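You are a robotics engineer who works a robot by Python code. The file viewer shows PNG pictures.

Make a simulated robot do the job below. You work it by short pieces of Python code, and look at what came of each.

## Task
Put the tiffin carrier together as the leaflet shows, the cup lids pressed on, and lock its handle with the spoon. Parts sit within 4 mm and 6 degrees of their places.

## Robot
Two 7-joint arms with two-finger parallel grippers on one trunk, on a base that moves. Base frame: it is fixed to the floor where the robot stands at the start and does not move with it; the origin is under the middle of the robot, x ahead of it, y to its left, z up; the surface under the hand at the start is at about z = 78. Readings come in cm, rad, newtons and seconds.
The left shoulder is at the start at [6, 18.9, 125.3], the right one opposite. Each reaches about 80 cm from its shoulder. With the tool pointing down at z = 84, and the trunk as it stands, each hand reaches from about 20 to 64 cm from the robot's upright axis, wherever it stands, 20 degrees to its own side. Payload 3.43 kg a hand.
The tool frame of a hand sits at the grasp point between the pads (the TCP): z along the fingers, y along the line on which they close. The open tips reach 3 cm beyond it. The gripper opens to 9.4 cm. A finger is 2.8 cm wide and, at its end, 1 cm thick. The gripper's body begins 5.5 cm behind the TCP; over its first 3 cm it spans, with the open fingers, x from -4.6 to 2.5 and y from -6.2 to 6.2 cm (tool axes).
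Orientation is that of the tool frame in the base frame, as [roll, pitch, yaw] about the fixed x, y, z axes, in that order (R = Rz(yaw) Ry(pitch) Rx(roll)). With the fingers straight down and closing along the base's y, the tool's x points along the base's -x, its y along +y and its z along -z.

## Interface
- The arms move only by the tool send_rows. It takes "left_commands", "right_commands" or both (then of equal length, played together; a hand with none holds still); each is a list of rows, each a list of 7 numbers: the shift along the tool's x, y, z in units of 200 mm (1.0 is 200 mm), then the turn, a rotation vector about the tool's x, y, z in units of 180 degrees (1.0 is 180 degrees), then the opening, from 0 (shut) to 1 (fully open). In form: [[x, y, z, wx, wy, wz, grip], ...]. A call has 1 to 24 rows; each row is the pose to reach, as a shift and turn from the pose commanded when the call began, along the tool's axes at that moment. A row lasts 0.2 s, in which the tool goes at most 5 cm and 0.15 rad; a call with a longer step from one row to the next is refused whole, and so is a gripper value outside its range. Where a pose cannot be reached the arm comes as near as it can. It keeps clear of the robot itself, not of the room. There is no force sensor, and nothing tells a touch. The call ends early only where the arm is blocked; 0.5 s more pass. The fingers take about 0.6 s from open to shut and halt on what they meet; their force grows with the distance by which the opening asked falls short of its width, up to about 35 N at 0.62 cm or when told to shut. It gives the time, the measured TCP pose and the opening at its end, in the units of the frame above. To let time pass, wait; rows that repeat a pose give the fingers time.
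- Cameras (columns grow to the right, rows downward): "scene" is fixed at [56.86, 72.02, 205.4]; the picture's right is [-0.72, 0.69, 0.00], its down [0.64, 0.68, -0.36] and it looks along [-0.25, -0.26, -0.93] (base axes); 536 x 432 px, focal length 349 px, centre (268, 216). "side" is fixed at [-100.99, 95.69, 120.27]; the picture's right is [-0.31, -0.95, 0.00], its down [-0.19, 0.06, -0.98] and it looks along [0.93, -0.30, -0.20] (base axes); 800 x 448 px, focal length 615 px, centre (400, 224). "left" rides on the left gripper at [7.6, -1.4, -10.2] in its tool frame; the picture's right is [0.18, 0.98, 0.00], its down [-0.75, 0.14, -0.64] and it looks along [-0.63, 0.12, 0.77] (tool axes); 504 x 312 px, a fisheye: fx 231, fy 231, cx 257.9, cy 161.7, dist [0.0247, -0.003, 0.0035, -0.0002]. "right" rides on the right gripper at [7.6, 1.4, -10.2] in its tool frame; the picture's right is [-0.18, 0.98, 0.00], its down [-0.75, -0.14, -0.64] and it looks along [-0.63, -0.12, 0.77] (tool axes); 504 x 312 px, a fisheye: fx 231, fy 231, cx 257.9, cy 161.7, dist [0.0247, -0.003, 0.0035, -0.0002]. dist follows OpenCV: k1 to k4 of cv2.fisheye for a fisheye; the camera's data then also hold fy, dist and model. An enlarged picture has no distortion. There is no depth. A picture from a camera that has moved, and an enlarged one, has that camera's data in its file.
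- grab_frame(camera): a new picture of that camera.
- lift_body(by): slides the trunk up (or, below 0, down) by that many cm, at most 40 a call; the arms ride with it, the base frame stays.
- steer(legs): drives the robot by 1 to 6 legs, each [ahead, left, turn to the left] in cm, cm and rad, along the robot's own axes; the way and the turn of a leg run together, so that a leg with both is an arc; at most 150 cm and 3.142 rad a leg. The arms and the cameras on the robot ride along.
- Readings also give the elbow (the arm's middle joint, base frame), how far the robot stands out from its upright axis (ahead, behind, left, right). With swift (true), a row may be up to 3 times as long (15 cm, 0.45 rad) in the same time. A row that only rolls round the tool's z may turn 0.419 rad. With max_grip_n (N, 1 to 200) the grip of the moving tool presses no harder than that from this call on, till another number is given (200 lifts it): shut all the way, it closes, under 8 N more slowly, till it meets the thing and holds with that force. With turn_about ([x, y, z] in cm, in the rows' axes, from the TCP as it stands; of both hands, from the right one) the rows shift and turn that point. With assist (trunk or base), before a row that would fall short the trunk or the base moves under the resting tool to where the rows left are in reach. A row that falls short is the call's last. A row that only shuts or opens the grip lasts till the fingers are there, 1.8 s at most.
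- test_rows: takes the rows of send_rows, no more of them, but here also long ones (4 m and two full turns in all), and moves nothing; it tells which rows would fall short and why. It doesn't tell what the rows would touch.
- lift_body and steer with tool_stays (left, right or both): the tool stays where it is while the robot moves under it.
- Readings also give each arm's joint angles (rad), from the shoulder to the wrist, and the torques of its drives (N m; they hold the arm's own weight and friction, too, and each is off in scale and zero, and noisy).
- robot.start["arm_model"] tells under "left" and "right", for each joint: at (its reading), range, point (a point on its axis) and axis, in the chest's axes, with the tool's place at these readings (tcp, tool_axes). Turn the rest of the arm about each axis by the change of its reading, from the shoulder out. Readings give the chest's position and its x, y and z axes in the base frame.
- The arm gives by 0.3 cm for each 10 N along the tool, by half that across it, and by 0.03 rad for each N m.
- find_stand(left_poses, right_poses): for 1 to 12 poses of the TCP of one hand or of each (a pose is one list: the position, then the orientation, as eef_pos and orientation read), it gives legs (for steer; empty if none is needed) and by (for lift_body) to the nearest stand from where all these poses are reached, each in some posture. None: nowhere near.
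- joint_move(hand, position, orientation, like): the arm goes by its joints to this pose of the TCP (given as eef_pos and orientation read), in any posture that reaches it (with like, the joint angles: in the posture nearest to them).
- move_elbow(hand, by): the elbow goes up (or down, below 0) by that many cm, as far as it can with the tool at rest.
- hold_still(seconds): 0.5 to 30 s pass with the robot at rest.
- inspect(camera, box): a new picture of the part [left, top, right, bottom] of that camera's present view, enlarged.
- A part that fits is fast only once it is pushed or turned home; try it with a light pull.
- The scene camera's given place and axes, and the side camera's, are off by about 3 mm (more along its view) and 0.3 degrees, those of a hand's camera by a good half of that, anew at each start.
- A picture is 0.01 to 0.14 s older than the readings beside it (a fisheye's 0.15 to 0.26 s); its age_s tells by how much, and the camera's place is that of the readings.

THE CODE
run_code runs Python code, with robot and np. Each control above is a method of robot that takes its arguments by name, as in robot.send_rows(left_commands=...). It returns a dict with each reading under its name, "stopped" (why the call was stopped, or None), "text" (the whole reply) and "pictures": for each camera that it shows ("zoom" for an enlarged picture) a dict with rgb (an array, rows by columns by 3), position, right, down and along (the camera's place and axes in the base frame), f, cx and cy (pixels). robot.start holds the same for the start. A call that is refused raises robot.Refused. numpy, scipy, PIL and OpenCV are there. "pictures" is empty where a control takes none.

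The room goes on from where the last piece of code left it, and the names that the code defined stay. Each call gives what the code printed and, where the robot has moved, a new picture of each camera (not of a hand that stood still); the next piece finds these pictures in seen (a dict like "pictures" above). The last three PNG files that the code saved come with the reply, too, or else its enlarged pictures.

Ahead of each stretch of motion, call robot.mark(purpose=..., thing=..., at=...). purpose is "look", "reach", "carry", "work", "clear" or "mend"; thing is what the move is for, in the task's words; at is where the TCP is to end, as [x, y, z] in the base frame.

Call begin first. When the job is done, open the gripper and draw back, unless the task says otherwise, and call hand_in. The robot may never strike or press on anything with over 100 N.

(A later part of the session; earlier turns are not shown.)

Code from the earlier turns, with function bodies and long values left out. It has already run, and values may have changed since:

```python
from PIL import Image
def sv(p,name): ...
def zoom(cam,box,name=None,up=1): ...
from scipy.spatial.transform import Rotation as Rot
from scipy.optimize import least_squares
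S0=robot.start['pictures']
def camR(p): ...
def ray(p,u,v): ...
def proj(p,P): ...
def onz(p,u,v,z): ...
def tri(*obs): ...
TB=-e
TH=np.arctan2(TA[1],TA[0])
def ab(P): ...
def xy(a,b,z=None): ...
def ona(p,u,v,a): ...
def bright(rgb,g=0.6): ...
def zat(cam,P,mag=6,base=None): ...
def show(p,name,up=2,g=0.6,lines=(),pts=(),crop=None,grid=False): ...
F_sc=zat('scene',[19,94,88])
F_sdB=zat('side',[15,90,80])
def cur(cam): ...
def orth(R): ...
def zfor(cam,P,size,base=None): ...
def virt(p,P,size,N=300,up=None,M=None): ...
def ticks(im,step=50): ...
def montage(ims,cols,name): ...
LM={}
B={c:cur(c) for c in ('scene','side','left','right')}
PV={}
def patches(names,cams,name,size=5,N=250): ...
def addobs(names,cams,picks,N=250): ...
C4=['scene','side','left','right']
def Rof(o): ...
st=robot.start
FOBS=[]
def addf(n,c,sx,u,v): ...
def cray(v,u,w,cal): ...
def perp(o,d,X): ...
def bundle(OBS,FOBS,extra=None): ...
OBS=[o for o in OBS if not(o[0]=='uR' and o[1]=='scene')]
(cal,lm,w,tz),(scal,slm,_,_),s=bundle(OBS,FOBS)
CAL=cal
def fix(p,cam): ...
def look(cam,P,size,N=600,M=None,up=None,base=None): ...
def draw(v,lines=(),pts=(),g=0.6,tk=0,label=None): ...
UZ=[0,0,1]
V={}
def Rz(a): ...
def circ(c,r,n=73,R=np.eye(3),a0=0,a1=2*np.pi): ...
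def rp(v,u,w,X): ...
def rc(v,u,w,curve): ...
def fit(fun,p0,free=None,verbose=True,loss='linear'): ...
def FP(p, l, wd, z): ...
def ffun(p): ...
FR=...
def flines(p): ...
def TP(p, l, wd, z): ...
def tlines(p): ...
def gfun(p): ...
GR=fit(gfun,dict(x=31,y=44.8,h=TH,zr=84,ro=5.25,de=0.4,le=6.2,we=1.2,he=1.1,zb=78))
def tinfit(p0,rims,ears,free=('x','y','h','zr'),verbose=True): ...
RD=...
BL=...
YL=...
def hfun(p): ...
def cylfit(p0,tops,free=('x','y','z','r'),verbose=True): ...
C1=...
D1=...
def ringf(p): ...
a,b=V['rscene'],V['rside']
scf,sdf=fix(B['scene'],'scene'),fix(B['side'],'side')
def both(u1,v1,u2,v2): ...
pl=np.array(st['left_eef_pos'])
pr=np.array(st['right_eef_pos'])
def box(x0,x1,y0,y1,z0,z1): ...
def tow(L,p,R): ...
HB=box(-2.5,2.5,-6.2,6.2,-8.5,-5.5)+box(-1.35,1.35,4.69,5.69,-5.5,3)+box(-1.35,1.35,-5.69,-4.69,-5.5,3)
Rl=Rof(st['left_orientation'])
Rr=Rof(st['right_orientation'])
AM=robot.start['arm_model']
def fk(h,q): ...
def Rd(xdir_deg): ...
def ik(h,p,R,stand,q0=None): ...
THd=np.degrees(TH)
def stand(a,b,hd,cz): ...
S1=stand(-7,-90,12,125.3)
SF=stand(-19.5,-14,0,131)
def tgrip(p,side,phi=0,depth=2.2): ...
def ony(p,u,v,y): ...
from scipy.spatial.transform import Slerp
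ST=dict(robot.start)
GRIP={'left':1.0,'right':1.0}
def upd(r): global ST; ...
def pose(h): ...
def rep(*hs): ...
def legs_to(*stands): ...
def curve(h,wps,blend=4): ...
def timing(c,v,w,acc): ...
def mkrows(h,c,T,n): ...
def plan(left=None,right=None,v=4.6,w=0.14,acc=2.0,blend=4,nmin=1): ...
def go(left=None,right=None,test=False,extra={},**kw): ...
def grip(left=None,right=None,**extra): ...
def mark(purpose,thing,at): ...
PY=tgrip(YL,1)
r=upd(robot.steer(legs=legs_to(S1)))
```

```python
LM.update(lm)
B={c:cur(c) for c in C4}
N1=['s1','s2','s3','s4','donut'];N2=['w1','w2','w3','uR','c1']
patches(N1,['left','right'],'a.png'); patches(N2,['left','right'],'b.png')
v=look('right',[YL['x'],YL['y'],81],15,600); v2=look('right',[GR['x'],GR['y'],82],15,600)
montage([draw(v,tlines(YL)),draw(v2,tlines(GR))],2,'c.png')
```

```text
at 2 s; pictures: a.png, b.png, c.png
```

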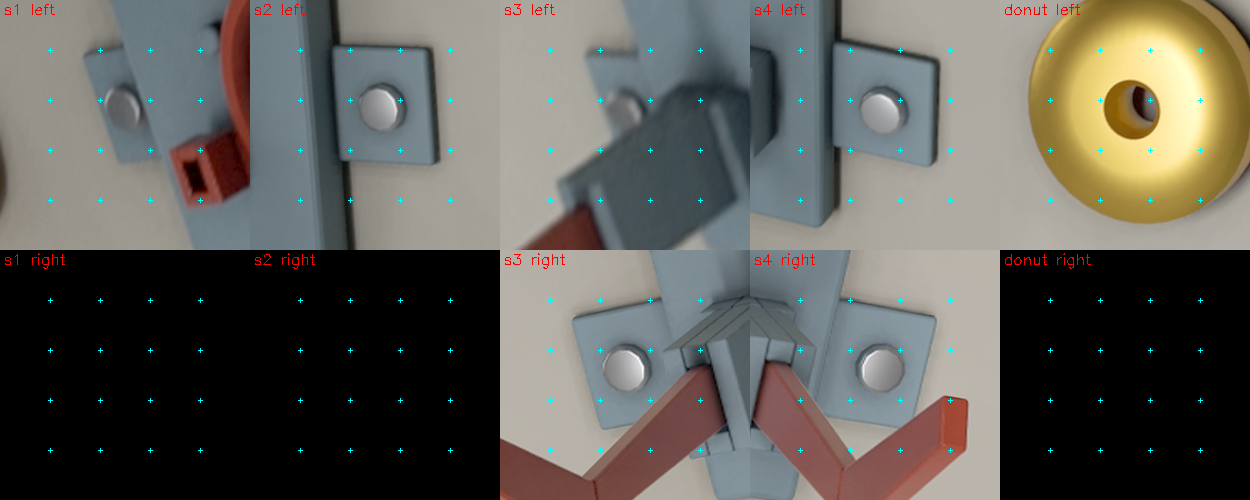

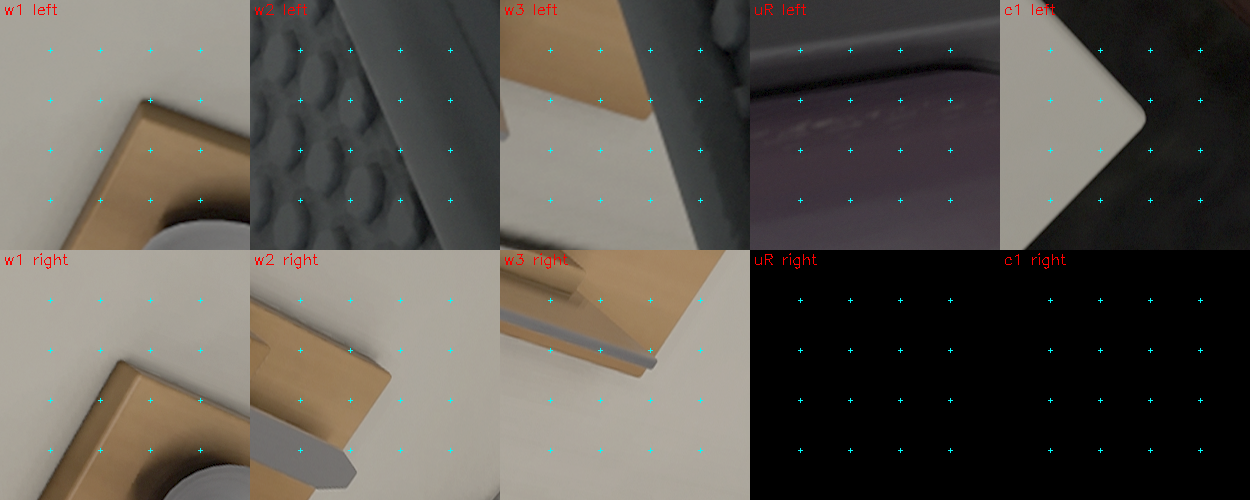

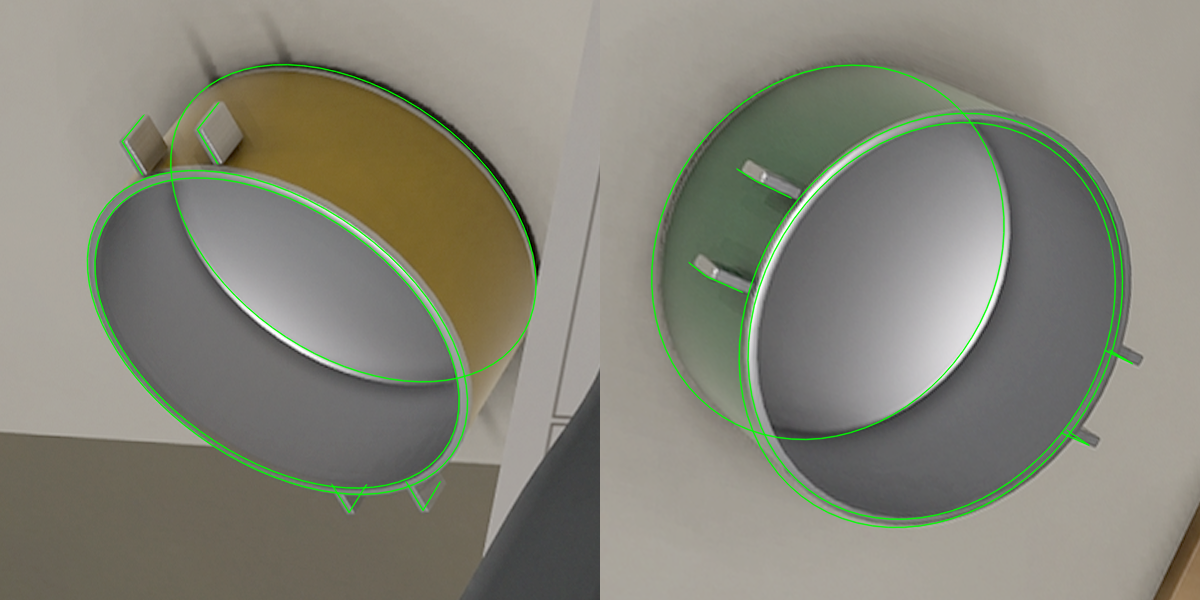

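```python
for o in OBS: o[2].setdefault('rest',0)
for o in FOBS: o[3].setdefault('rest',0)
n0=len(OBS)
addobs(N1,['left','right'],{('s1','left'):(120,110),('s2','left'):(379,109),('s4','left'):(883,112),('donut','left'):(1132,109),('s3','right'):(624,371),('s4','right'):(880,371)})
addobs(N2,['left','right'],{('w1','left'):(144,112),('w3','left'):(648,121),('c1','left'):(1148,118),('w1','right'):(137,376),('w2','right'):(392,376),('w3','right'):(641,378)})
for o in OBS[n0:]: o[2]['rest']=1
st0=robot.start
def bundle2():
    names=sorted({o[0] for o in OBS}); rests=sorted({(o[1],o[2]['rest']) for o in OBS if o[1] in('left','right')}); nn=len(names)
    def unpack(x):
        return {c:x[6*i:6*i+6] for i,c in enumerate(C4)},{n:x[26+3*i:29+3*i] for i,n in enumerate(names)},x[24],x[25],{k:x[26+3*nn+6*i:32+3*nn+6*i] for i,k in enumerate(rests)}
    def res(x):
        cal,lm,w,tz,rs=unpack(x); r=[]
        for c in C4:
            s=(0.3,0.005) if c in('scene','side') else (0.17,0.003)
            r+=list(cal[c][:3]/np.array([s[0],s[0],s[0]*1.7]))+list(cal[c][3:]/s[1])
        for k in rs: r+=list(rs[k][:3]/0.04)+list(rs[k][3:]/0.001)
        r+=[(w-1.35)/0.1,(tz-3)/0.05]
        for n,c,v,u,ww in OBS:
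            r+=list(perp(*cray(v,u,ww,cal[c]+rs.get((c,v['rest']),0)),lm[n])/(0.1 if n[0]=='c' else 0.035))
        for h,sy,sx,v,u,ww in FOBS:
            s_=v.get('st',st0); X=np.array(s_[h+'_eef_pos'])+Rof(s_[h+'_orientation'])@[sx*w,sy*s_[h+'_finger_gap']/2,tz]
            r+=list(perp(*cray(v,u,ww,cal[v['cam']]),X)/(0.03 if v['cam']==h else 0.07))
        zs=[lm[n][2] for n in('s1','s2','s3','s4')]; r+=list((zs-np.mean(zs))/0.02)
        zs=[lm[n][2] for n in('w1','w2','w3')]; r+=list((zs-np.mean(zs))/0.03)
        zs=[lm[n][2] for n in('c1','c2','c3')]; r+=list((zs-np.mean(zs))/0.05)
        r+=[(lm['uR'][2]-lm['uL'][2])/0.02]
        return np.array(r)
    x0=np.r_[np.concatenate([CAL[c] for c in C4]),1.3,3,np.concatenate([LM[n] for n in names]),np.zeros(6*len(rests))]
    s=least_squares(res,x0); sig=np.sqrt(np.diag(np.linalg.inv(s.jac.T@s.jac))); cal,lm,w,tz,rs=unpack(s.x); sg=unpack(sig)
    print('cost',s.cost,len(s.fun),w,tz)
    for c in C4: print(c,cal[c][:3],np.degrees(cal[c][3:]),'+-',sg[0][c][:3],np.degrees(sg[0][c][3:]))
    print({n:(lm[n]-LM[n]).round(2).tolist() for n in lm}); print('uL',lm['uL'],sg[1]['uL'])
    for k in rs: print(k,rs[k][:3],np.degrees(rs[k][3:]))
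    return cal,lm
def refix(v):
    p0,Rc=v['nom']; Ro=Rc@Rot.from_rotvec(v['cal'][3:]).as_matrix(); c=CAL[v['cam']]; Rn=Rc@Rot.from_rotvec(c[3:]).as_matrix(); D=Rn@Ro.T
    v['position']=p0+Rc@c[:3]
    for k in('right','down','along'): v[k]=D@v[k]
    v['cal']=c.copy()
cal,lm=bundle2(); CAL=cal; LM.update(lm)
for v in V.values(): refix(v)
Fs=fix(F_sc,'scene'); FdB=fix(F_sdB,'side')
FR=fit(ffun,FR,free=('x','y','h','zs','z0','z1','zt','zd','zb'))
GR=fit(gfun,GR)
a,b=V['yscene'],V['yside']
YL=tinfit(YL,[(a,95,350),(a,350,86),(a,541,270),(a,300,555),(b,400,235),(b,400,330)],[(a,408,52,1,-1),(a,499,87,1,1),(a,141,553,-1,-1),(a,228,598,-1,1),(b,566,332,1,1)])
PY=tgrip(YL,1); RY=Rd(np.degrees(YL['h'])+90); PG=tgrip(GR,-1); RGn=Rd(np.degrees(GR['h'])-90)
Z=np.array([0,0,1.])
wl=[(PG+10*Z,RGn,3.0),(PG+4*Z,RGn,3.0)]; wr=[(xy(42,-113.5,103),RY,3.0),(PY+11*Z-np.r_[TB,0]*0.8,RY,3.0),(PY+4*Z,RY,3.0)]
rows=go(left=wl,right=wr,test=True,blend=6)
```

```text
cost 42.839288378607534 238 1.3408484335669733 3.0093266780192036
scene [-0.01 -0.05 -0.15] [-0.11  0.08 -0.21] +- [0.23 0.23 0.18] [0.1  0.1  0.07]
side [ 0.01 -0.2  -0.18] [-0.07  0.12 -0.1 ] +- [0.18 0.15 0.25] [0.06 0.07 0.06]
left [-0.03  0.11  0.25] [-0.03 -0.07  0.  ] +- [0.03 0.04 0.05] [0.1  0.07 0.06]
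right [0.   0.06 0.08] [ 0.08 -0.05 -0.08] +- [0.03 0.05 0.06] [0.11 0.08 0.07]
{'c1': [-0.15, 0.18, -0.07], 'c2': [-0.04, 0.28, -0.07], 'c3': [0.19, -0.1, -0.08], 'donut': [-0.06, 0.03, -0.07], 'funnel': [0.0, -0.09, -0.08], 's1': [-0.01, -0.06, -0.08], 's2': [-0.04, 0.01, -0.08], 's3': [0.03, -0.05, -0.08], 's4': [-0.01, 0.03, -0.09], 'uL': [-0.13, 0.21, 0.02], 'uR': [-0.14, 0.19, 0.02], 'w1': [-0.08, 0.12, -0.07], 'w2': [-0.12, 0.17, -0.04], 'w3': [-0.08, 0.19, -0.04]}
uL [ 18.09  97.5  101.16] [0.11 0.11 0.08]
('left', 0) [ 0.01  0.03 -0.08] [0.   0.04 0.03]
('left', 1) [-0.07  0.   -0.  ] [-0.01 -0.07 -0.03]
('right', 0) [-0.    0.01 -0.06] [ 0.03  0.05 -0.01]
('right', 1) [ 0.02 -0.01  0.05] [-0.02 -0.05 -0.  ]
{'x': 20.031, 'y': 92.118, 'h': 0.322, 'si': 5.46, 't': 0.24, 'hw': 0.89, 'zs': 100.051, 'z0': 99.128, 'z1': 99.638, 'hh': 0.627, 'zt': 101.154, 'tw': 0.28, 'ti': 0.1, 'to': 0.06, 'zd': 78.16, 'zb': 77.893, 'rd': 5.387} rms 0.036 max 0.132
{'x': 30.676, 'y': 44.865, 'h': 0.252, 'zr': 84.043, 'ro': 5.25, 'de': 0.28, 'le': 6.134, 'we': 1.205, 'he': 1.058, 'zb': 77.991} rms 0.028 max 0.085
{'x': 77.31, 'y': -3.319, 'h': 2.022, 'zr': 82.431, 'ro': 5.238, 'de': 0.281, 'le': 6.114, 'we': 1.204, 'he': 1.066, 'zb': 77.95} rms 0.036 max 0.074
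h deg 115.87409446800422 ab [  52.25 -116.6 ]
rows 15
every row is in reach
at 2 s; pictures: scene, side
```

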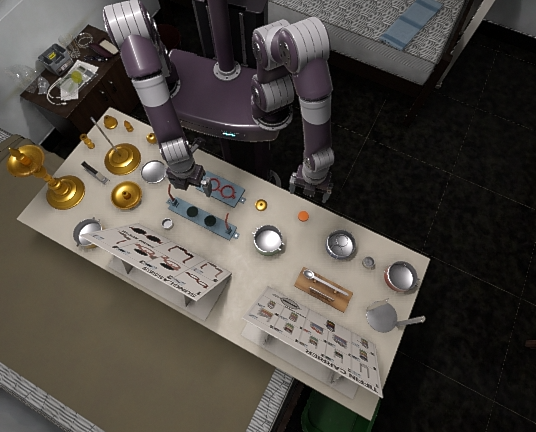

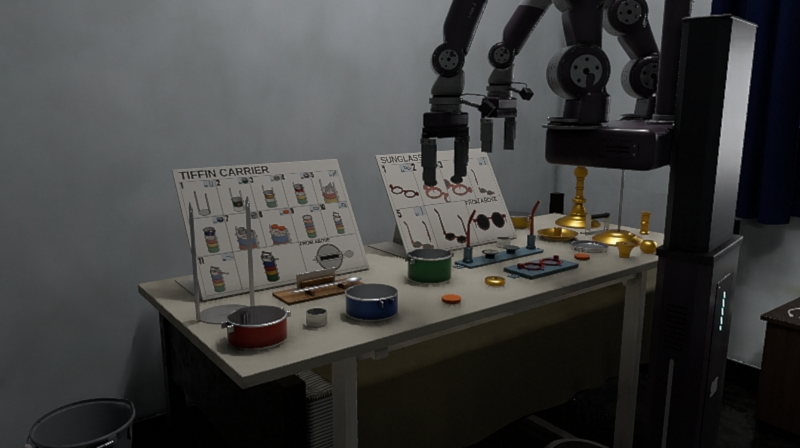

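```python
mark('reach','green tin and yellow tin',PG)
r=go(left=wl,right=wr,blend=6); rep()
def fingers(h,gap=None):
    p,R=pose(h); g=(ST[h+'_finger_gap'] if gap is None else gap)/2
    return tow(box(-1.35,1.35,g,g+1,0,3)+box(-1.35,1.35,-g-1,-g,0,3),p,R)
V['g2']=look('left',[GR['x'],GR['y'],83],16,700);V['y2']=look('right',[YL['x'],YL['y'],82],16,700)
montage([draw(V['g2'],tlines(GR)+fingers('left'),tk=100),draw(V['y2'],tlines(YL)+fingers('right'),tk=100)],2,'a.png')
```

```text
left rows 15 err [-0.08 -0.06 -0.17] [-0.16  0.17 -0.03]
right rows 15 err [ 0.08  0.01 -0.  ] [0.01 0.32 0.23]
left pos [25.73 43.55 88.67] ab [ 18.05 -55.88  88.67] xdir-TH -93.93 tilt [-0.17 -0.16] gap 3.03 q [ 0.34  0.55  0.9   1.7  -0.03 -0.01  0.99] tq [  0.53 -11.61  -6.05  -0.8   -0.03  -0.07  -0.17]
right pos [75.2   1.22 87.23] ab [  51.68 -111.63   87.23] xdir-TH -172.25 tilt [-0.32  0.01] gap 3.01 q [ 0.3   1.28  0.12  1.15  0.    0.6  -0.23] tq [ -0.31 -24.17  -7.47  -4.77  -0.01   0.12  -0.04]
t 6.0 base ab [ -7.66 -89.92] hd 11.84 chest z 124.34
at 6 s; pictures: scene, right, left, side, a.png
```

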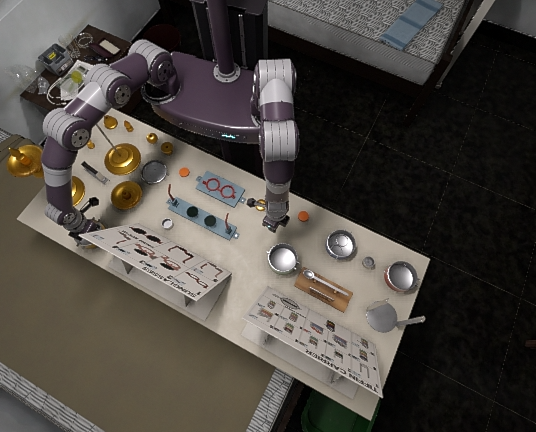

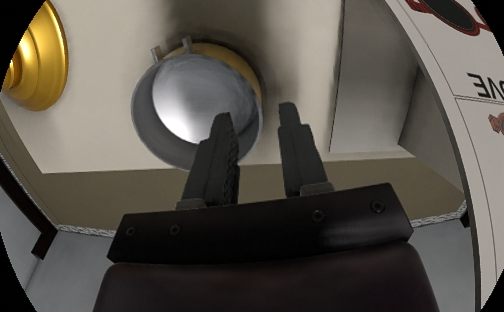

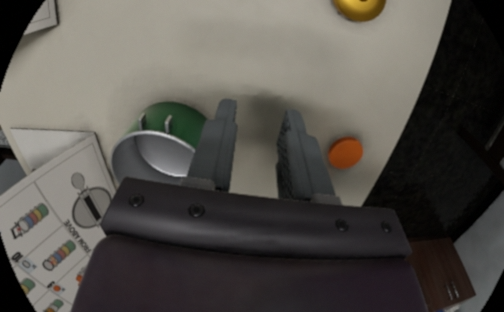

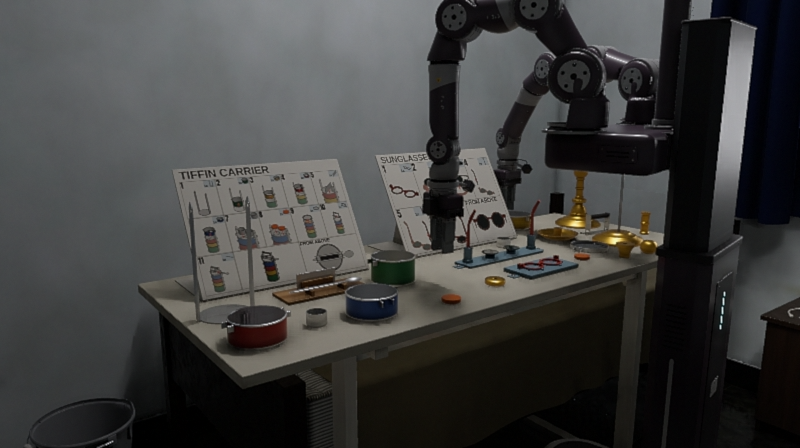

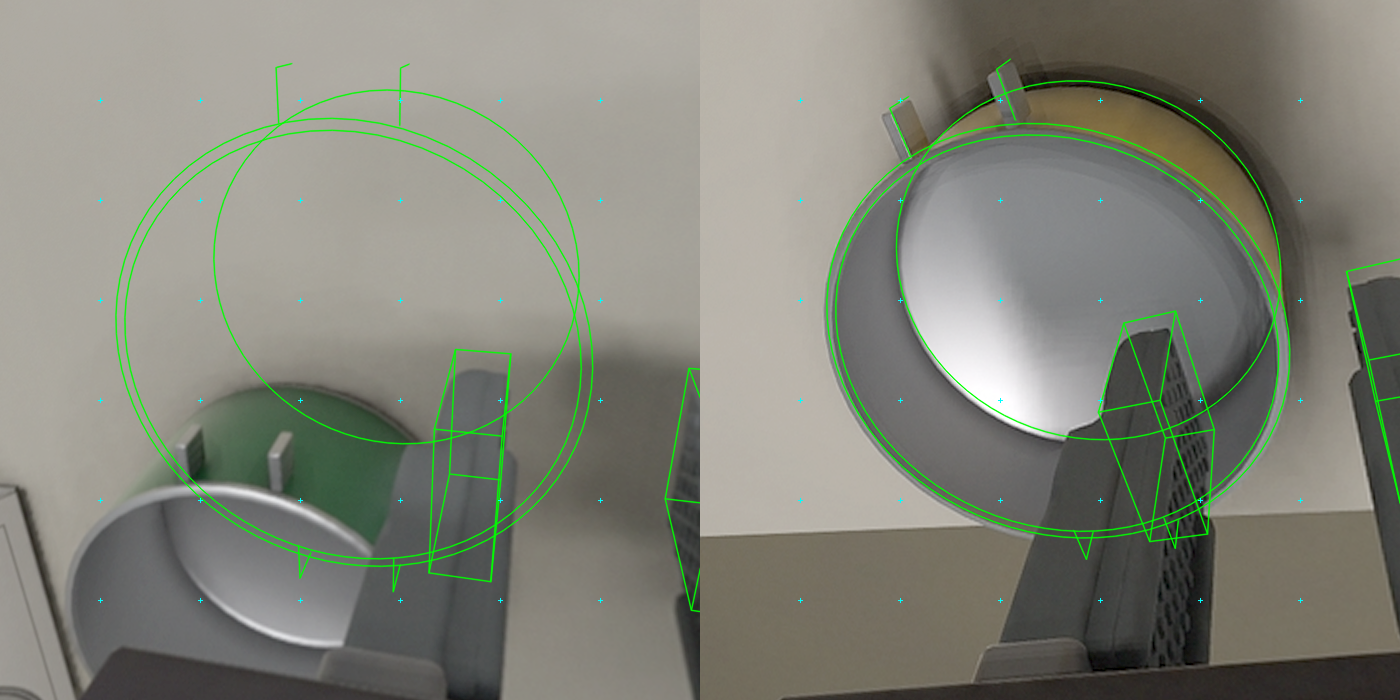

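```python
print(r['text'])
print(np.array(rows['left_commands'])*[20,20,20,180,180,180,9.4])
g=robot.grab_frame(camera='left'); print(g.keys(), g['text'])
for h in('left','right'):
    p,R=pose(h); c=cur(h); print(h,R.T@(c['position']-p), R.T@(r['pictures'][h]['position']-p), R.T@(seen[h]['position']-p), R.T@c['along'])
    s=robot.start; print(Rof(s[h+'_orientation']).T@(s['pictures'][h]['position']-np.array(s[h+'_eef_pos'])))
v1=look('scene',xy(25,-52,82),40,700); v2=look('side',xy(25,-52,86),40,700,up=UZ)
montage([draw(v1,tlines(GR)+fingers('left')),draw(v2,tlines(GR)+fingers('left'))],2,'a.png')
```

```text
time_s: 6.0
left_eef_pos: [25.73, 43.55, 88.67]
left_orientation: [3.138, -0.002, -1.319]
left_finger_gap: 3.03
left_joint angles: [0.335, 0.546, 0.901, 1.703, -0.031, -0.005, 0.99]
left_joint torques: [0.53, -11.61, -6.05, -0.8, -0.03, -0.07, -0.17]
left_elbow: [23.64, 40.96, 136.51]
right_eef_pos: [75.2, 1.22, 87.23]
right_orientation: [3.139, -0.005, -2.686]
right_finger_gap: 3.01
right_joint angles: [0.3, 1.276, 0.12, 1.145, 0.002, 0.604, -0.227]
right_joint torques: [-0.31, -24.17, -7.47, -4.77, -0.01, 0.12, -0.04]
right_elbow: [57.37, -2.95, 128.3]
left joints allow a turn about the tool's z of: [6.283, -4.887]
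right joints allow a turn about the tool's z of: [3.142, -2.793]
trunk travel left (down, up): [-82.5, 16.5]
robot x, y, heading: [12.04, 3.14, 0.527]
stands out: [58.7, 26.5, 33.3, 38.5]
chest position: [12.43, 3.11, 124.34]
chest axes: [[0.8623, 0.5064, -0.0021], [-0.5064, 0.8623, 0.0002], [0.0019, 0.0009, 1.0]]
[[ -0.12  -0.15   0.21  -0.     0.    -1.28   9.29]
 [ -0.49  -0.59   0.84  -0.     0.    -5.08   8.96]
 [ -1.08  -1.31   1.86  -0.01   0.   -11.3    8.42]
 [ -1.74  -2.1    2.99  -0.02   0.01 -18.14   7.83]
 [ -2.39  -2.89   4.12  -0.02   0.01 -24.98   7.24]
 [ -3.05  -3.69   5.25  -0.03   0.01 -31.82   6.65]
 [ -3.7   -4.48   6.38  -0.03   0.01 -38.66   6.05]
 [ -4.36  -5.27   7.51  -0.04   0.02 -45.51   5.46]
 [ -5.01  -6.06   8.64  -0.05   0.02 -52.35   4.87]
 [ -5.67  -6.86   9.77  -0.05   0.02 -59.19   4.28]
 [ -6.27  -7.58  10.93  -0.06   0.02 -66.03   3.68]
 [ -6.71  -8.11  12.19  -0.07   0.03 -72.87   3.09]
 [ -7.08  -8.56  15.29  -0.07   0.03 -73.94   3.  ]
 [ -7.08  -8.56  17.47  -0.07   0.03 -73.94   3.  ]
 [ -7.08  -8.56  18.2   -0.07   0.03 -73.94   3.  ]]
dict_keys(['stopped', 'text', 'taken', 'pictures']) taken
Traceback (most recent call last):
  File "code25", line 5, in <module>
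    p,R=pose(h); c=cur(h); print(h,R.T@(c['position']-p), R.T@(r['pictures'][h]['position']-p), R.T@(seen[h]['position']-p), R.T@c['along'])
                                                               ~~~~~~~~~~~~~^^^
KeyError: 'left'
at 6 s; pictures: none, as the robot has not moved
```

```python
print(g['taken'])
for h in('left','right'):
    p,R=pose(h); c=cur(h); print(h,R.T@(c['position']-p), R.T@(seen[h]['position']-p), R.T@c['along'],c['age_s'],seen[h]['age_s'])
    s=robot.start; print(Rof(s[h+'_orientation']).T@(s['pictures'][h]['position']-np.array(s[h+'_eef_pos'])),Rof(s[h+'_orientation']).T@s['pictures'][h]['along'])
v1=look('scene',xy(25,-52,82),40,700); v2=look('side',xy(25,-52,86),40,700,up=UZ)
montage([draw(v1,tlines(GR)+fingers('left')),draw(v2,tlines(GR)+fingers('left'))],2,'a.png')
```

```text
left [  7.43  -1.4  -10.31] [  7.43  -1.4  -10.31] [-0.63  0.12  0.77] 0.229 0.229
[  7.79  -1.45 -10.17] [-0.63  0.12  0.77]
right [  7.62   1.38 -10.27] [  7.62   1.38 -10.27] [-0.63 -0.12  0.77] 0.216 0.216
[ 7.75  1.48 -9.97] [-0.63 -0.12  0.77]
at 6 s; pictures: a.png
```

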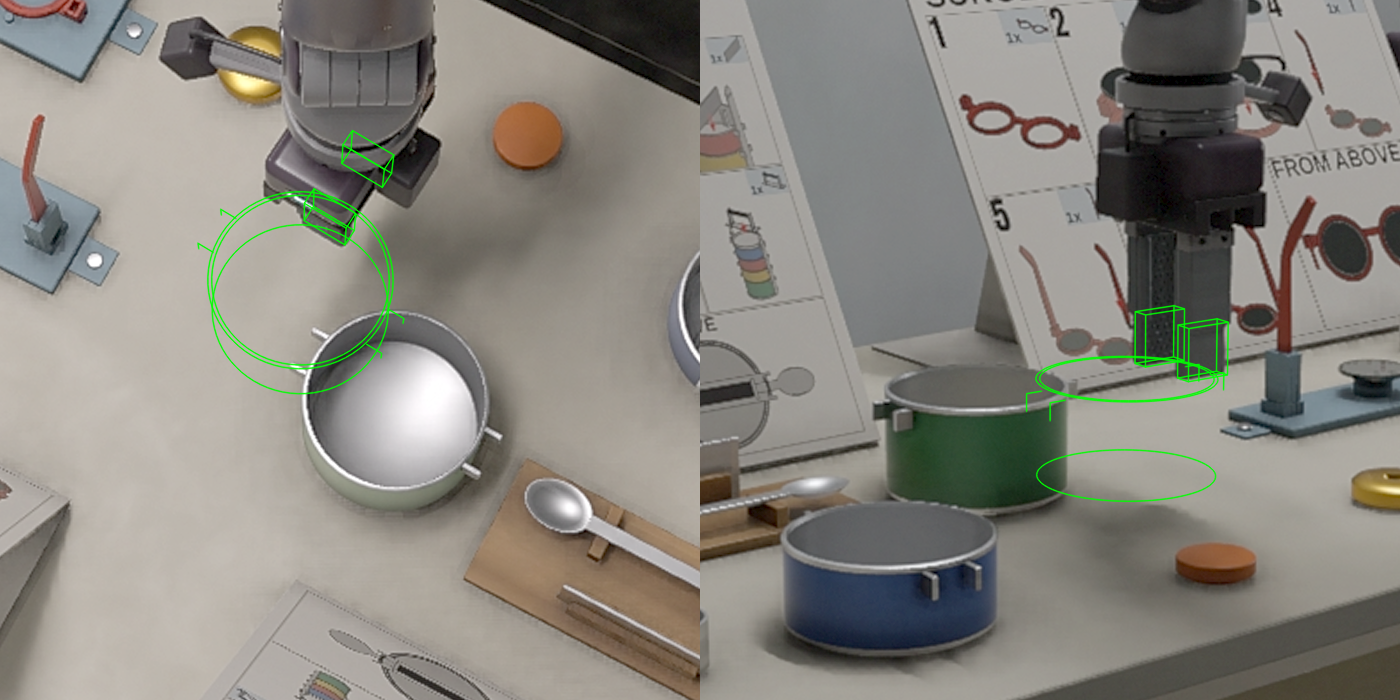

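```python
rel={}
R1st={'left':([15.34,47.39,107.03],[-3.141,0.001,-2.609]),'right':([41.32,22.25,109.73],[-3.14,0.0,-2.61])}
Bn={c:cur(c) for c in C4}
np.set_printoptions(precision=3)
for h in('left','right'):
    for (p,o),c in(((st0[h+'_eef_pos'],st0[h+'_orientation']),S0[h]),(R1st[h],B[h]),((ST[h+'_eef_pos'],ST[h+'_orientation']),Bn[h])):
        R=Rof(o); print(h,R.T@(c['position']-np.array(p)),np.degrees(Rot.from_matrix(R.T@orth(camR(c))).as_euler('xyz')))
print(Bn['left']['position'].tolist(),Bn['left']['along'].tolist())
for h in('left','right'):
    for s in (st0,ST):
        P,Q,_=fk(h,np.array(s[h+'_joint angles'])); Rc=np.array(s['chest axes']).T
        print(h,'fk-read',np.array(s['chest position'])+Rc@P-np.array(s[h+'_eef_pos']))
np.set_printoptions(precision=2)
```

```text
left [  7.79   -1.451 -10.174] [-39.951  -0.026  79.36 ]
left [  7.595  -1.211 -10.157] [-39.819  -0.06   79.4  ]
left [  7.433  -1.402 -10.31 ] [-39.975   0.041  79.42 ]
right [ 7.751  1.48  -9.967] [-39.951   0.057 100.631]
right [  7.721   1.531 -10.292] [-39.9    -0.004 100.501]
right [  7.616   1.383 -10.268] [-39.978  -0.075 100.588]
[28.97, 36.73, 98.99] [-0.2744, 0.5798, -0.7672]
left fk-read [-0.107 -0.065  0.077]
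left fk-read [ 0.109 -0.25   0.224]
right fk-read [-0.199 -0.073 -0.039]
right fk-read [ 0.07  -0.153  0.14 ]
at 6 s; pictures: none, as the robot has not moved
```

```python
MT={'left':(np.array([7.6,-1.4,-10.2]),Rot.from_euler('xyz',[-39.93,0,79.4],degrees=True).as_matrix()),'right':(np.array([7.6,1.4,-10.2]),Rot.from_euler('xyz',[-39.93,0,100.6],degrees=True).as_matrix())}
def tcp_cam(h,c):
    R=orth(camR(c))@MT[h][1].T; return np.array(c['position'])-R@MT[h][0],R
for h in('left','right'): print(h,tcp_cam(h,Bn[h])[0],pose(h)[0])
def fing(p,R,gap): g=gap/2; return tow(box(-1.35,1.35,g,g+1,0,3)+box(-1.35,1.35,-g-1,-g,0,3),p,R)
B=Bn
pl,Rl=tcp_cam('left',B['left']); pr,Rr=tcp_cam('right',B['right'])
ims=[]
for c,p,R,h in(('side',pl,Rl,'left'),('side',pr,Rr,'right'),('left',pl,Rl,'left'),('right',pr,Rr,'right')):
    P=p+R@[0,0,2.5]; v=virt(zfor(c,P,7,B[c]),P,7,500,up=UZ if c=='side' else None); PV['f2',c,h]=v
    ims.append(draw(v,g=0.45,tk=50))
montage(ims,2,'a.png')
patches(['donut','s2','w1','w3','c3'],['left','right'],'b.png')
```

```text
left [25.68 43.72 88.79] [25.73 43.55 88.67]
right [75.2   1.19 87.3 ] [75.2   1.22 87.23]
at 6 s; pictures: a.png, b.png
```

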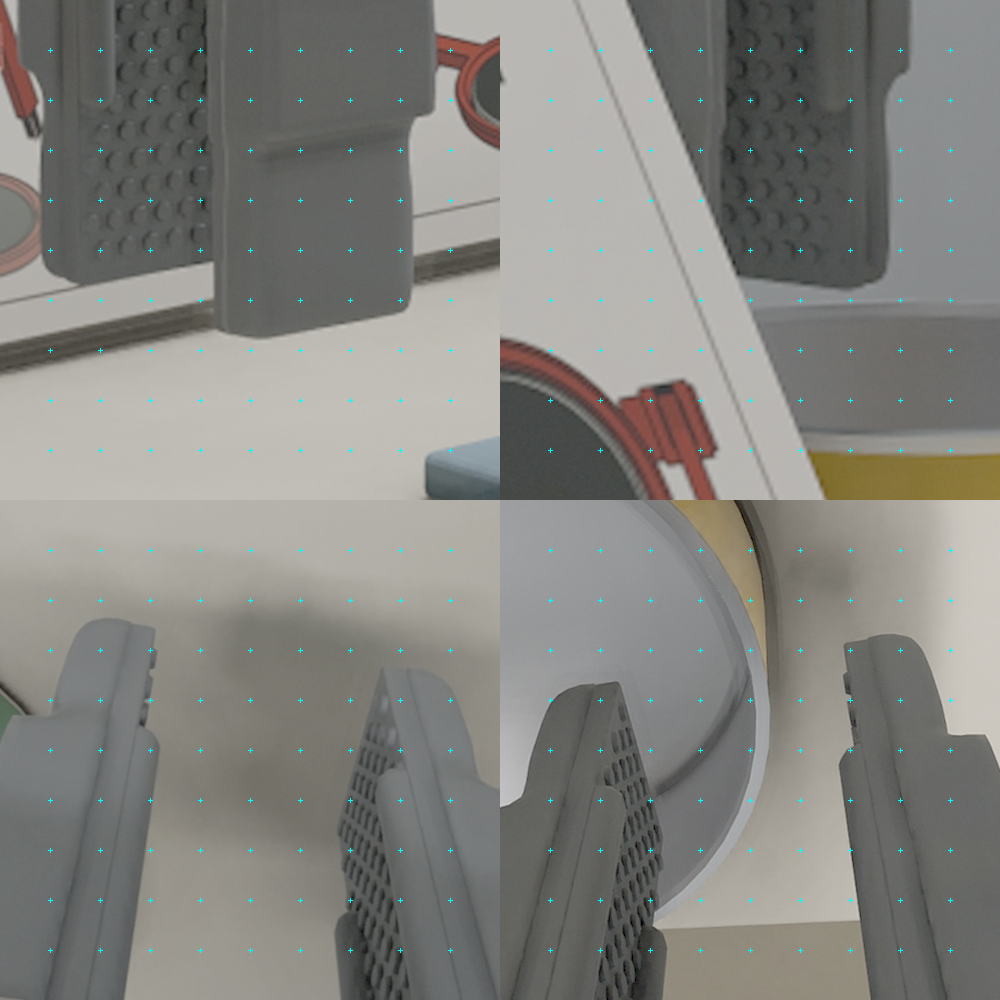

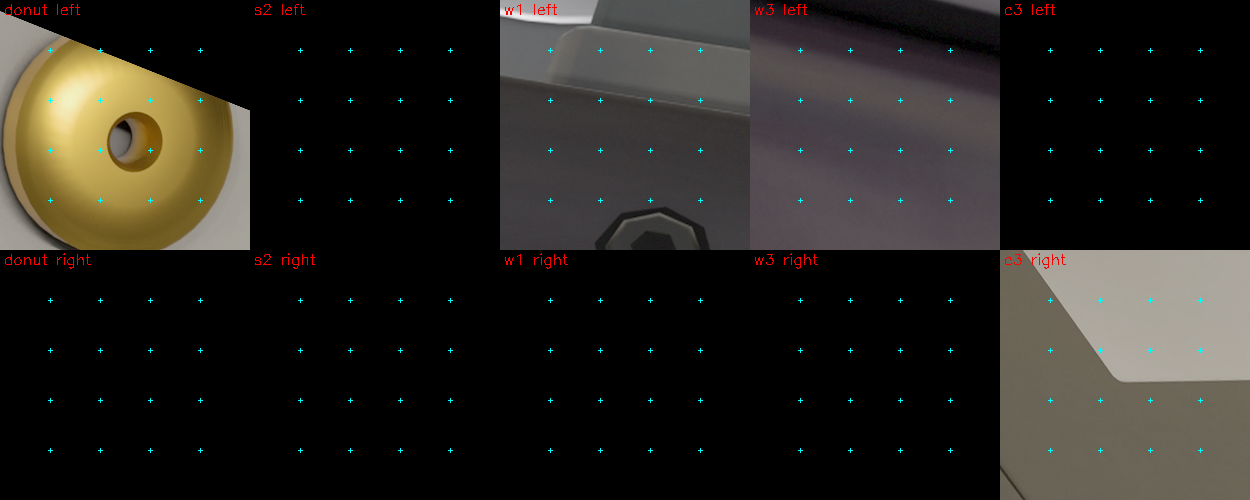

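```python
RESTS={}
def addrest(k,h,p,o,gap,c): RESTS[h,k]=dict(p=np.array(p,float),R=Rof(o),gap=gap,pc=tcp_cam(h,c)[0],Rc=tcp_cam(h,c)[1])
for h in('left','right'):
    addrest(0,h,st0[h+'_eef_pos'],st0[h+'_orientation'],st0[h+'_finger_gap'],S0[h])
    c1=[o[2] for o in OBS if o[1]==h and o[2]['rest']==1][0]; addrest(1,h,*R1st[h],9.39,dict(position=c1['position'],right=c1['Rc'][:,0],down=c1['Rc'][:,1],along=c1['Rc'][:,2]))
    addrest(2,h,ST[h+'_eef_pos'],ST[h+'_orientation'],ST[h+'_finger_gap'],B[h])
n0=len(OBS); addobs(['donut','s2','w1','w3','c3'],['left','right'],{('donut','left'):(135,141),('c3','right'):(1118,382)})
for o in OBS[n0:]: o[2]['rest']=2
for c,h,sy,sx,u,w in[('side','left',-1,-1,77,283),('side','left',1,-1,215,329),('side','right',-1,1,340,289),('left','left',-1,1,155,128),('left','left',1,1,383,169),('left','left',1,-1,338,335),('right','right',-1,1,118,182),('right','right',-1,-1,162,338),('right','right',1,1,345,143)]:
    v=PV['f2',c,h]; v['rest']=2; FOBS.append((h,sy,sx,v,u+.5,w+.5))
rv=lambda a:Rot.from_rotvec(a).as_matrix()
def bundle3(sc_=0.1,sp=0.1,verbose=True):
    names=sorted({o[0] for o in OBS}); rests=sorted(RESTS); nn=len(names)
    def unpack(x):
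        return {c:x[6*i:6*i+6] for i,c in enumerate(C4)},{n:x[27+3*i:30+3*i] for i,n in enumerate(names)},x[24:27],{k:x[27+3*nn+6*i:33+3*nn+6*i] for i,k in enumerate(rests)}
    pre=[(orth(v['Rc']),*ray(v,u,w)) for *_,v,u,w in OBS]; pref=[(orth(v['Rc']),*ray(v,u,w)) for *_,v,u,w in FOBS]
    def res(x):
        cal,lm,(w,tz,dl),rs=unpack(x); r=[]; Rcal={c:rv(cal[c][3:]) for c in C4}; TT={}
        for c in C4:
            s=(0.3,0.005) if c in('scene','side') else (0.17,0.003)
            r+=list(cal[c][:3]/np.array([s[0],s[0],s[0]*1.7]))+list(cal[c][3:]/s[1])
        for k in rs:
            E=RESTS[k]; p=E['pc']+rs[k][:3]; R=rv(rs[k][3:])@E['Rc']; TT[k]=(p,R)
            r+=list(rs[k][:3]/sc_)+list(rs[k][3:]/0.0008)+list((p-E['p'])/sp)+list(Rot.from_matrix(R@E['R'].T).as_rotvec()/0.001)
        r+=[(w-1.35)/0.1,(tz-3)/0.05,(dl-0.05)/0.05]
        def cr(c,v,Rc,o,d):
            dc=Rc.T@d
            if c in MT: p,R=TT[c,v['rest']]; o=p+R@MT[c][0]; Rc=R@MT[c][1]
            return o+Rc@cal[c][:3],Rc@Rcal[c]@dc
        for (n,c,v,u,ww),q in zip(OBS,pre): r+=list(perp(*cr(c,v,*q),lm[n])/(0.1 if n[0]=='c' else 0.03))
        for (h,sy,sx,v,u,ww),q in zip(FOBS,pref):
            p,R=TT[h,v['rest']]; r+=list(perp(*cr(v['cam'],v,*q),p+R@[sx*w,sy*(RESTS[h,v['rest']]['gap']/2+dl),tz])/(0.025 if v['cam']==h else 0.04))
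        for grp,s in((('s1','s2','s3','s4'),.02),(('w1','w2','w3'),.03),(('c1','c2','c3'),.05),(('uR','uL'),.01)):
            zs=[lm[n][2] for n in grp]; r+=list((zs-np.mean(zs))/s)
        return np.array(r)
    x0=np.r_[np.concatenate([CAL[c] for c in C4]),1.3,3,0.05,np.concatenate([LM[n] for n in names]),np.zeros(6*len(rests))]
    s=least_squares(res,x0); Hs=s.jac.T@s.jac; sig=np.sqrt(np.diag(np.linalg.inv(Hs))); cal,lm,fg,rs=unpack(s.x); sg=unpack(sig)
    print('sc',sc_,'sp',sp,'cost %.1f'%s.cost,'-logL %.1f'%(s.cost+0.5*np.linalg.slogdet(Hs)[1]+3*len(rests)*np.log(sc_*sp)),fg)
    if verbose:
        for c in C4: print(c,cal[c][:3],np.degrees(cal[c][3:]),'+-',sg[0][c][:3],np.degrees(sg[0][c][3:]))
        print('uL',lm['uL'],sg[1]['uL'],'c1',lm['c1'])
        for k in rs: print(k,'true-cam',rs[k][:3],'true-read',RESTS[k]['pc']+rs[k][:3]-RESTS[k]['p'])
    return cal,lm
for a_,b_ in((0.015,0.13),(0.05,0.12),(0.09,0.09),(0.13,0.03)): bundle3(a_,b_,False)
cal,lm=bundle3(0.09,0.09)
```

```text
sc 0.015 sp 0.13 cost 88.9 -logL 493.3 [1.38 3.   0.1 ]
sc 0.05 sp 0.12 cost 65.0 -logL 474.5 [1.38 3.   0.1 ]
sc 0.09 sp 0.09 cost 57.8 -logL 469.8 [1.39 3.   0.1 ]
sc 0.13 sp 0.03 cost 72.9 -logL 480.0 [1.39 3.   0.1 ]
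sc 0.09 sp 0.09 cost 57.8 -logL 469.8 [1.39 3.   0.1 ]
scene [ 0.07 -0.11  0.04] [-0.02  0.09 -0.22] +- [0.21 0.22 0.17] [0.09 0.09 0.06]
side [-0.02 -0.28 -0.04] [-0.08  0.2  -0.13] +- [0.14 0.13 0.22] [0.05 0.05 0.05]
left [-0.02 -0.04 -0.04] [-0.01 -0.06 -0.  ] +- [0.02 0.04 0.05] [0.08 0.06 0.05]
right [ 0.04 -0.16 -0.16] [ 0.1  -0.05 -0.09] +- [0.02 0.04 0.06] [0.1  0.06 0.06]
uL [ 17.89  97.32 101.21] [0.09 0.1  0.08] c1 [-9.44 90.91 77.9 ]
('left', 0) true-cam [ 0.04 -0.01  0.03] true-read [-0.14 -0.06  0.  ]
('left', 1) true-cam [ 0.12 -0.05 -0.05] true-read [ 0.02  0.1  -0.11]
('left', 2) true-cam [ 0.04 -0.15 -0.03] true-read [-0.    0.02  0.09]
('right', 0) true-cam [ 0.01 -0.09  0.18] true-read [-0.14 -0.01 -0.05]
('right', 1) true-cam [ 0.1   0.03 -0.07] true-read [-0.08  0.09  0.02]
('right', 2) true-cam [ 0.01  0.09 -0.05] true-read [0.02 0.06 0.02]
at 6 s; pictures: none, as the robot has not moved
```

```python
CAL=cal; LM.update(lm); ZT=77.93
for k,v in V.items(): refix(v)
EST={};VAR={}
def fuse(h,pred=None,var=None):
    c=cur(h); pc,Rc=tcp_cam(h,c); pr=np.array(ST[h+'_eef_pos'],float); Rr=Rof(ST[h+'_orientation'])
    m=(pc+pr)/2; vm=0.005
    if pred is not None and np.linalg.norm(pred-m)<0.45: k=var/(var+vm); m=pred+k*(m-pred); vm=k*vm
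    EST[h]=(m,orth(Rc+Rr)); VAR[h]=vm
def pose(h): return EST[h][0].copy(),EST[h][1].copy()
def fix(p,cam):
    q=dict(p); Rc=orth(camR(p)); p0=np.array(p['position'])
    if cam in MT: t,R=EST[cam]; p0=t+R@MT[cam][0]; Rc=R@MT[cam][1]
    c=CAL[cam]; R=Rc@rv(c[3:]); q['position']=p0+Rc@c[:3]; q['right'],q['down'],q['along']=R.T; q['cam']=cam; q['Rc']=R; q['nom']=(p0,Rc); return q
def go(left=None,right=None,test=False,extra={},**kw):
    rows=plan(left,right,**kw); n=len(next(iter(rows.values())))
    if test or n>24:
        print('rows',n)
        if n<=24: print(robot.test_rows(**rows)['text'])
        return rows
    r=upd(robot.send_rows(**rows,**extra))
    for h in('left','right'):
        p,R=pose(h)
        if h+'_commands' in rows:
            last=np.array(rows[h+'_commands'][-1]); GRIP[h]=last[6]; tp=p+R@last[:3]*20; tR=R@rv(last[3:6]*np.pi)
            fuse(h,tp,VAR[h]+(0.03+0.002*np.linalg.norm(tp-p))**2)
            print(h,'rows',n,'est-aim',EST[h][0]-tp,'read-aim',np.array(ST[h+'_eef_pos'])-tp,'rot',np.degrees(Rot.from_matrix(EST[h][1]@tR.T).as_rotvec()))
        else: fuse(h,p,VAR[h]+0.04**2)
    return r
def grip(left=None,right=None,**extra):
    rows={}
    for h,g in(('left',left),('right',right)):
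        if g is not None: GRIP[h]=min(1,g/9.4); rows[h+'_commands']=[[0,0,0,0,0,0,GRIP[h]]]
    r=upd(robot.send_rows(**rows,**extra))
    for h in EST: fuse(h,EST[h][0],VAR[h]+0.03**2)
    return r
def drive(*stands):
    r=upd(robot.steer(legs=legs_to(*stands)))
    for h in EST: fuse(h)
    return r
for h in('left','right'): fuse(h)
def fixF(p,cam): return fix(p,cam)
Fs=fix(F_sc,'scene'); FdB=fix(F_sdB,'side')
FR=fit(ffun,FR,free=('x','y','h','zs','z0','z1','zt','zd','zb'))
a,b=V['yscene'],V['yside']
YL=tinfit(YL,[(a,95,350),(a,350,86),(a,541,270),(a,300,555),(b,400,235),(b,400,330)],[(a,408,52,1,-1),(a,499,87,1,1),(a,141,553,-1,-1),(a,228,598,-1,1),(b,566,332,1,1)])
a,b=V['bscene'],V['bside']
BL=tinfit(BL,[(a,129,310),(a,360,86),(a,609,330),(a,370,559),(b,105,292),(b,598,288),(b,350,215),(b,350,369)],[(a,450,63,1,-1),(a,546,118,1,1),(a,184,537,-1,-1),(a,285,593,-1,1),(b,453,387,1,1),(b,552,368,1,-1)])
a,b=V['rscene'],V['rside']
RD=tinfit(RD,[(a,153,280),(a,365,59),(a,617,320),(a,400,541),(b,112,305),(b,609,297),(b,360,218),(b,380,386)],[(a,136,149,-1,-1),(a,106,252,-1,1),(a,656,345,1,-1),(a,626,448,1,1),(b,76,340,1,1),(b,122,374,1,-1),(b,641,283,-1,-1),(b,585,252,-1,1)])
Gc=onz(fix(B['scene'],'scene'),283,258,84.1); print(Gc,ab(Gc))
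for c in('scene','side'): V['g3'+c]=look(c,Gc-2*Z,15,700,up=UZ if c=='side' else None)
V['y2']=look('right',[YL['x'],YL['y'],82],16,700)
montage([draw(V['g3scene'],tk=100),draw(V['g3side'],tk=100),draw(V['y2'],tlines(YL)+fingers('right'),tk=100)],2,'a.png')
dif=np.abs(B['scene']['rgb'].astype(int)-S0['scene']['rgb']).sum(2); Image.fromarray(np.clip(dif*2,0,255).astype('uint8')).resize((1072,864)).save('b.png')
```

```text
{'x': 19.81, 'y': 91.943, 'h': 0.324, 'si': 5.46, 't': 0.24, 'hw': 0.89, 'zs': 100.102, 'z0': 99.184, 'z1': 99.691, 'hh': 0.627, 'zt': 101.203, 'tw': 0.28, 'ti': 0.1, 'to': 0.06, 'zd': 78.27, 'zb': 78.02, 'rd': 5.387} rms 0.034 max 0.12
{'x': 76.98, 'y': -3.338, 'h': 2.024, 'zr': 82.528, 'ro': 5.238, 'de': 0.281, 'le': 6.114, 'we': 1.204, 'he': 1.066, 'zb': 77.95} rms 0.034 max 0.073
h deg 115.99290153478452 ab [  51.93 -116.52]
{'x': 11.801, 'y': 64.194, 'h': 1.824, 'zr': 82.596, 'ro': 5.238, 'de': 0.281, 'le': 6.114, 'we': 1.204, 'he': 1.066, 'zb': 77.95} rms 0.032 max 0.068
h deg 104.51723227799407 ab [ 11.33 -31.9 ]
{'x': 4.857, 'y': 87.199, 'h': 0.398, 'zr': 82.563, 'ro': 5.238, 'de': 0.281, 'le': 6.114, 'we': 1.204, 'he': 1.066, 'zb': 77.95} rms 0.035 max 0.088
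h deg 22.796019296753272 ab [11.99 -7.88]
[31.59 53.72 84.1 ] [ 26.82 -48.07  84.1 ]
at 6 s; pictures: a.png, b.png
```

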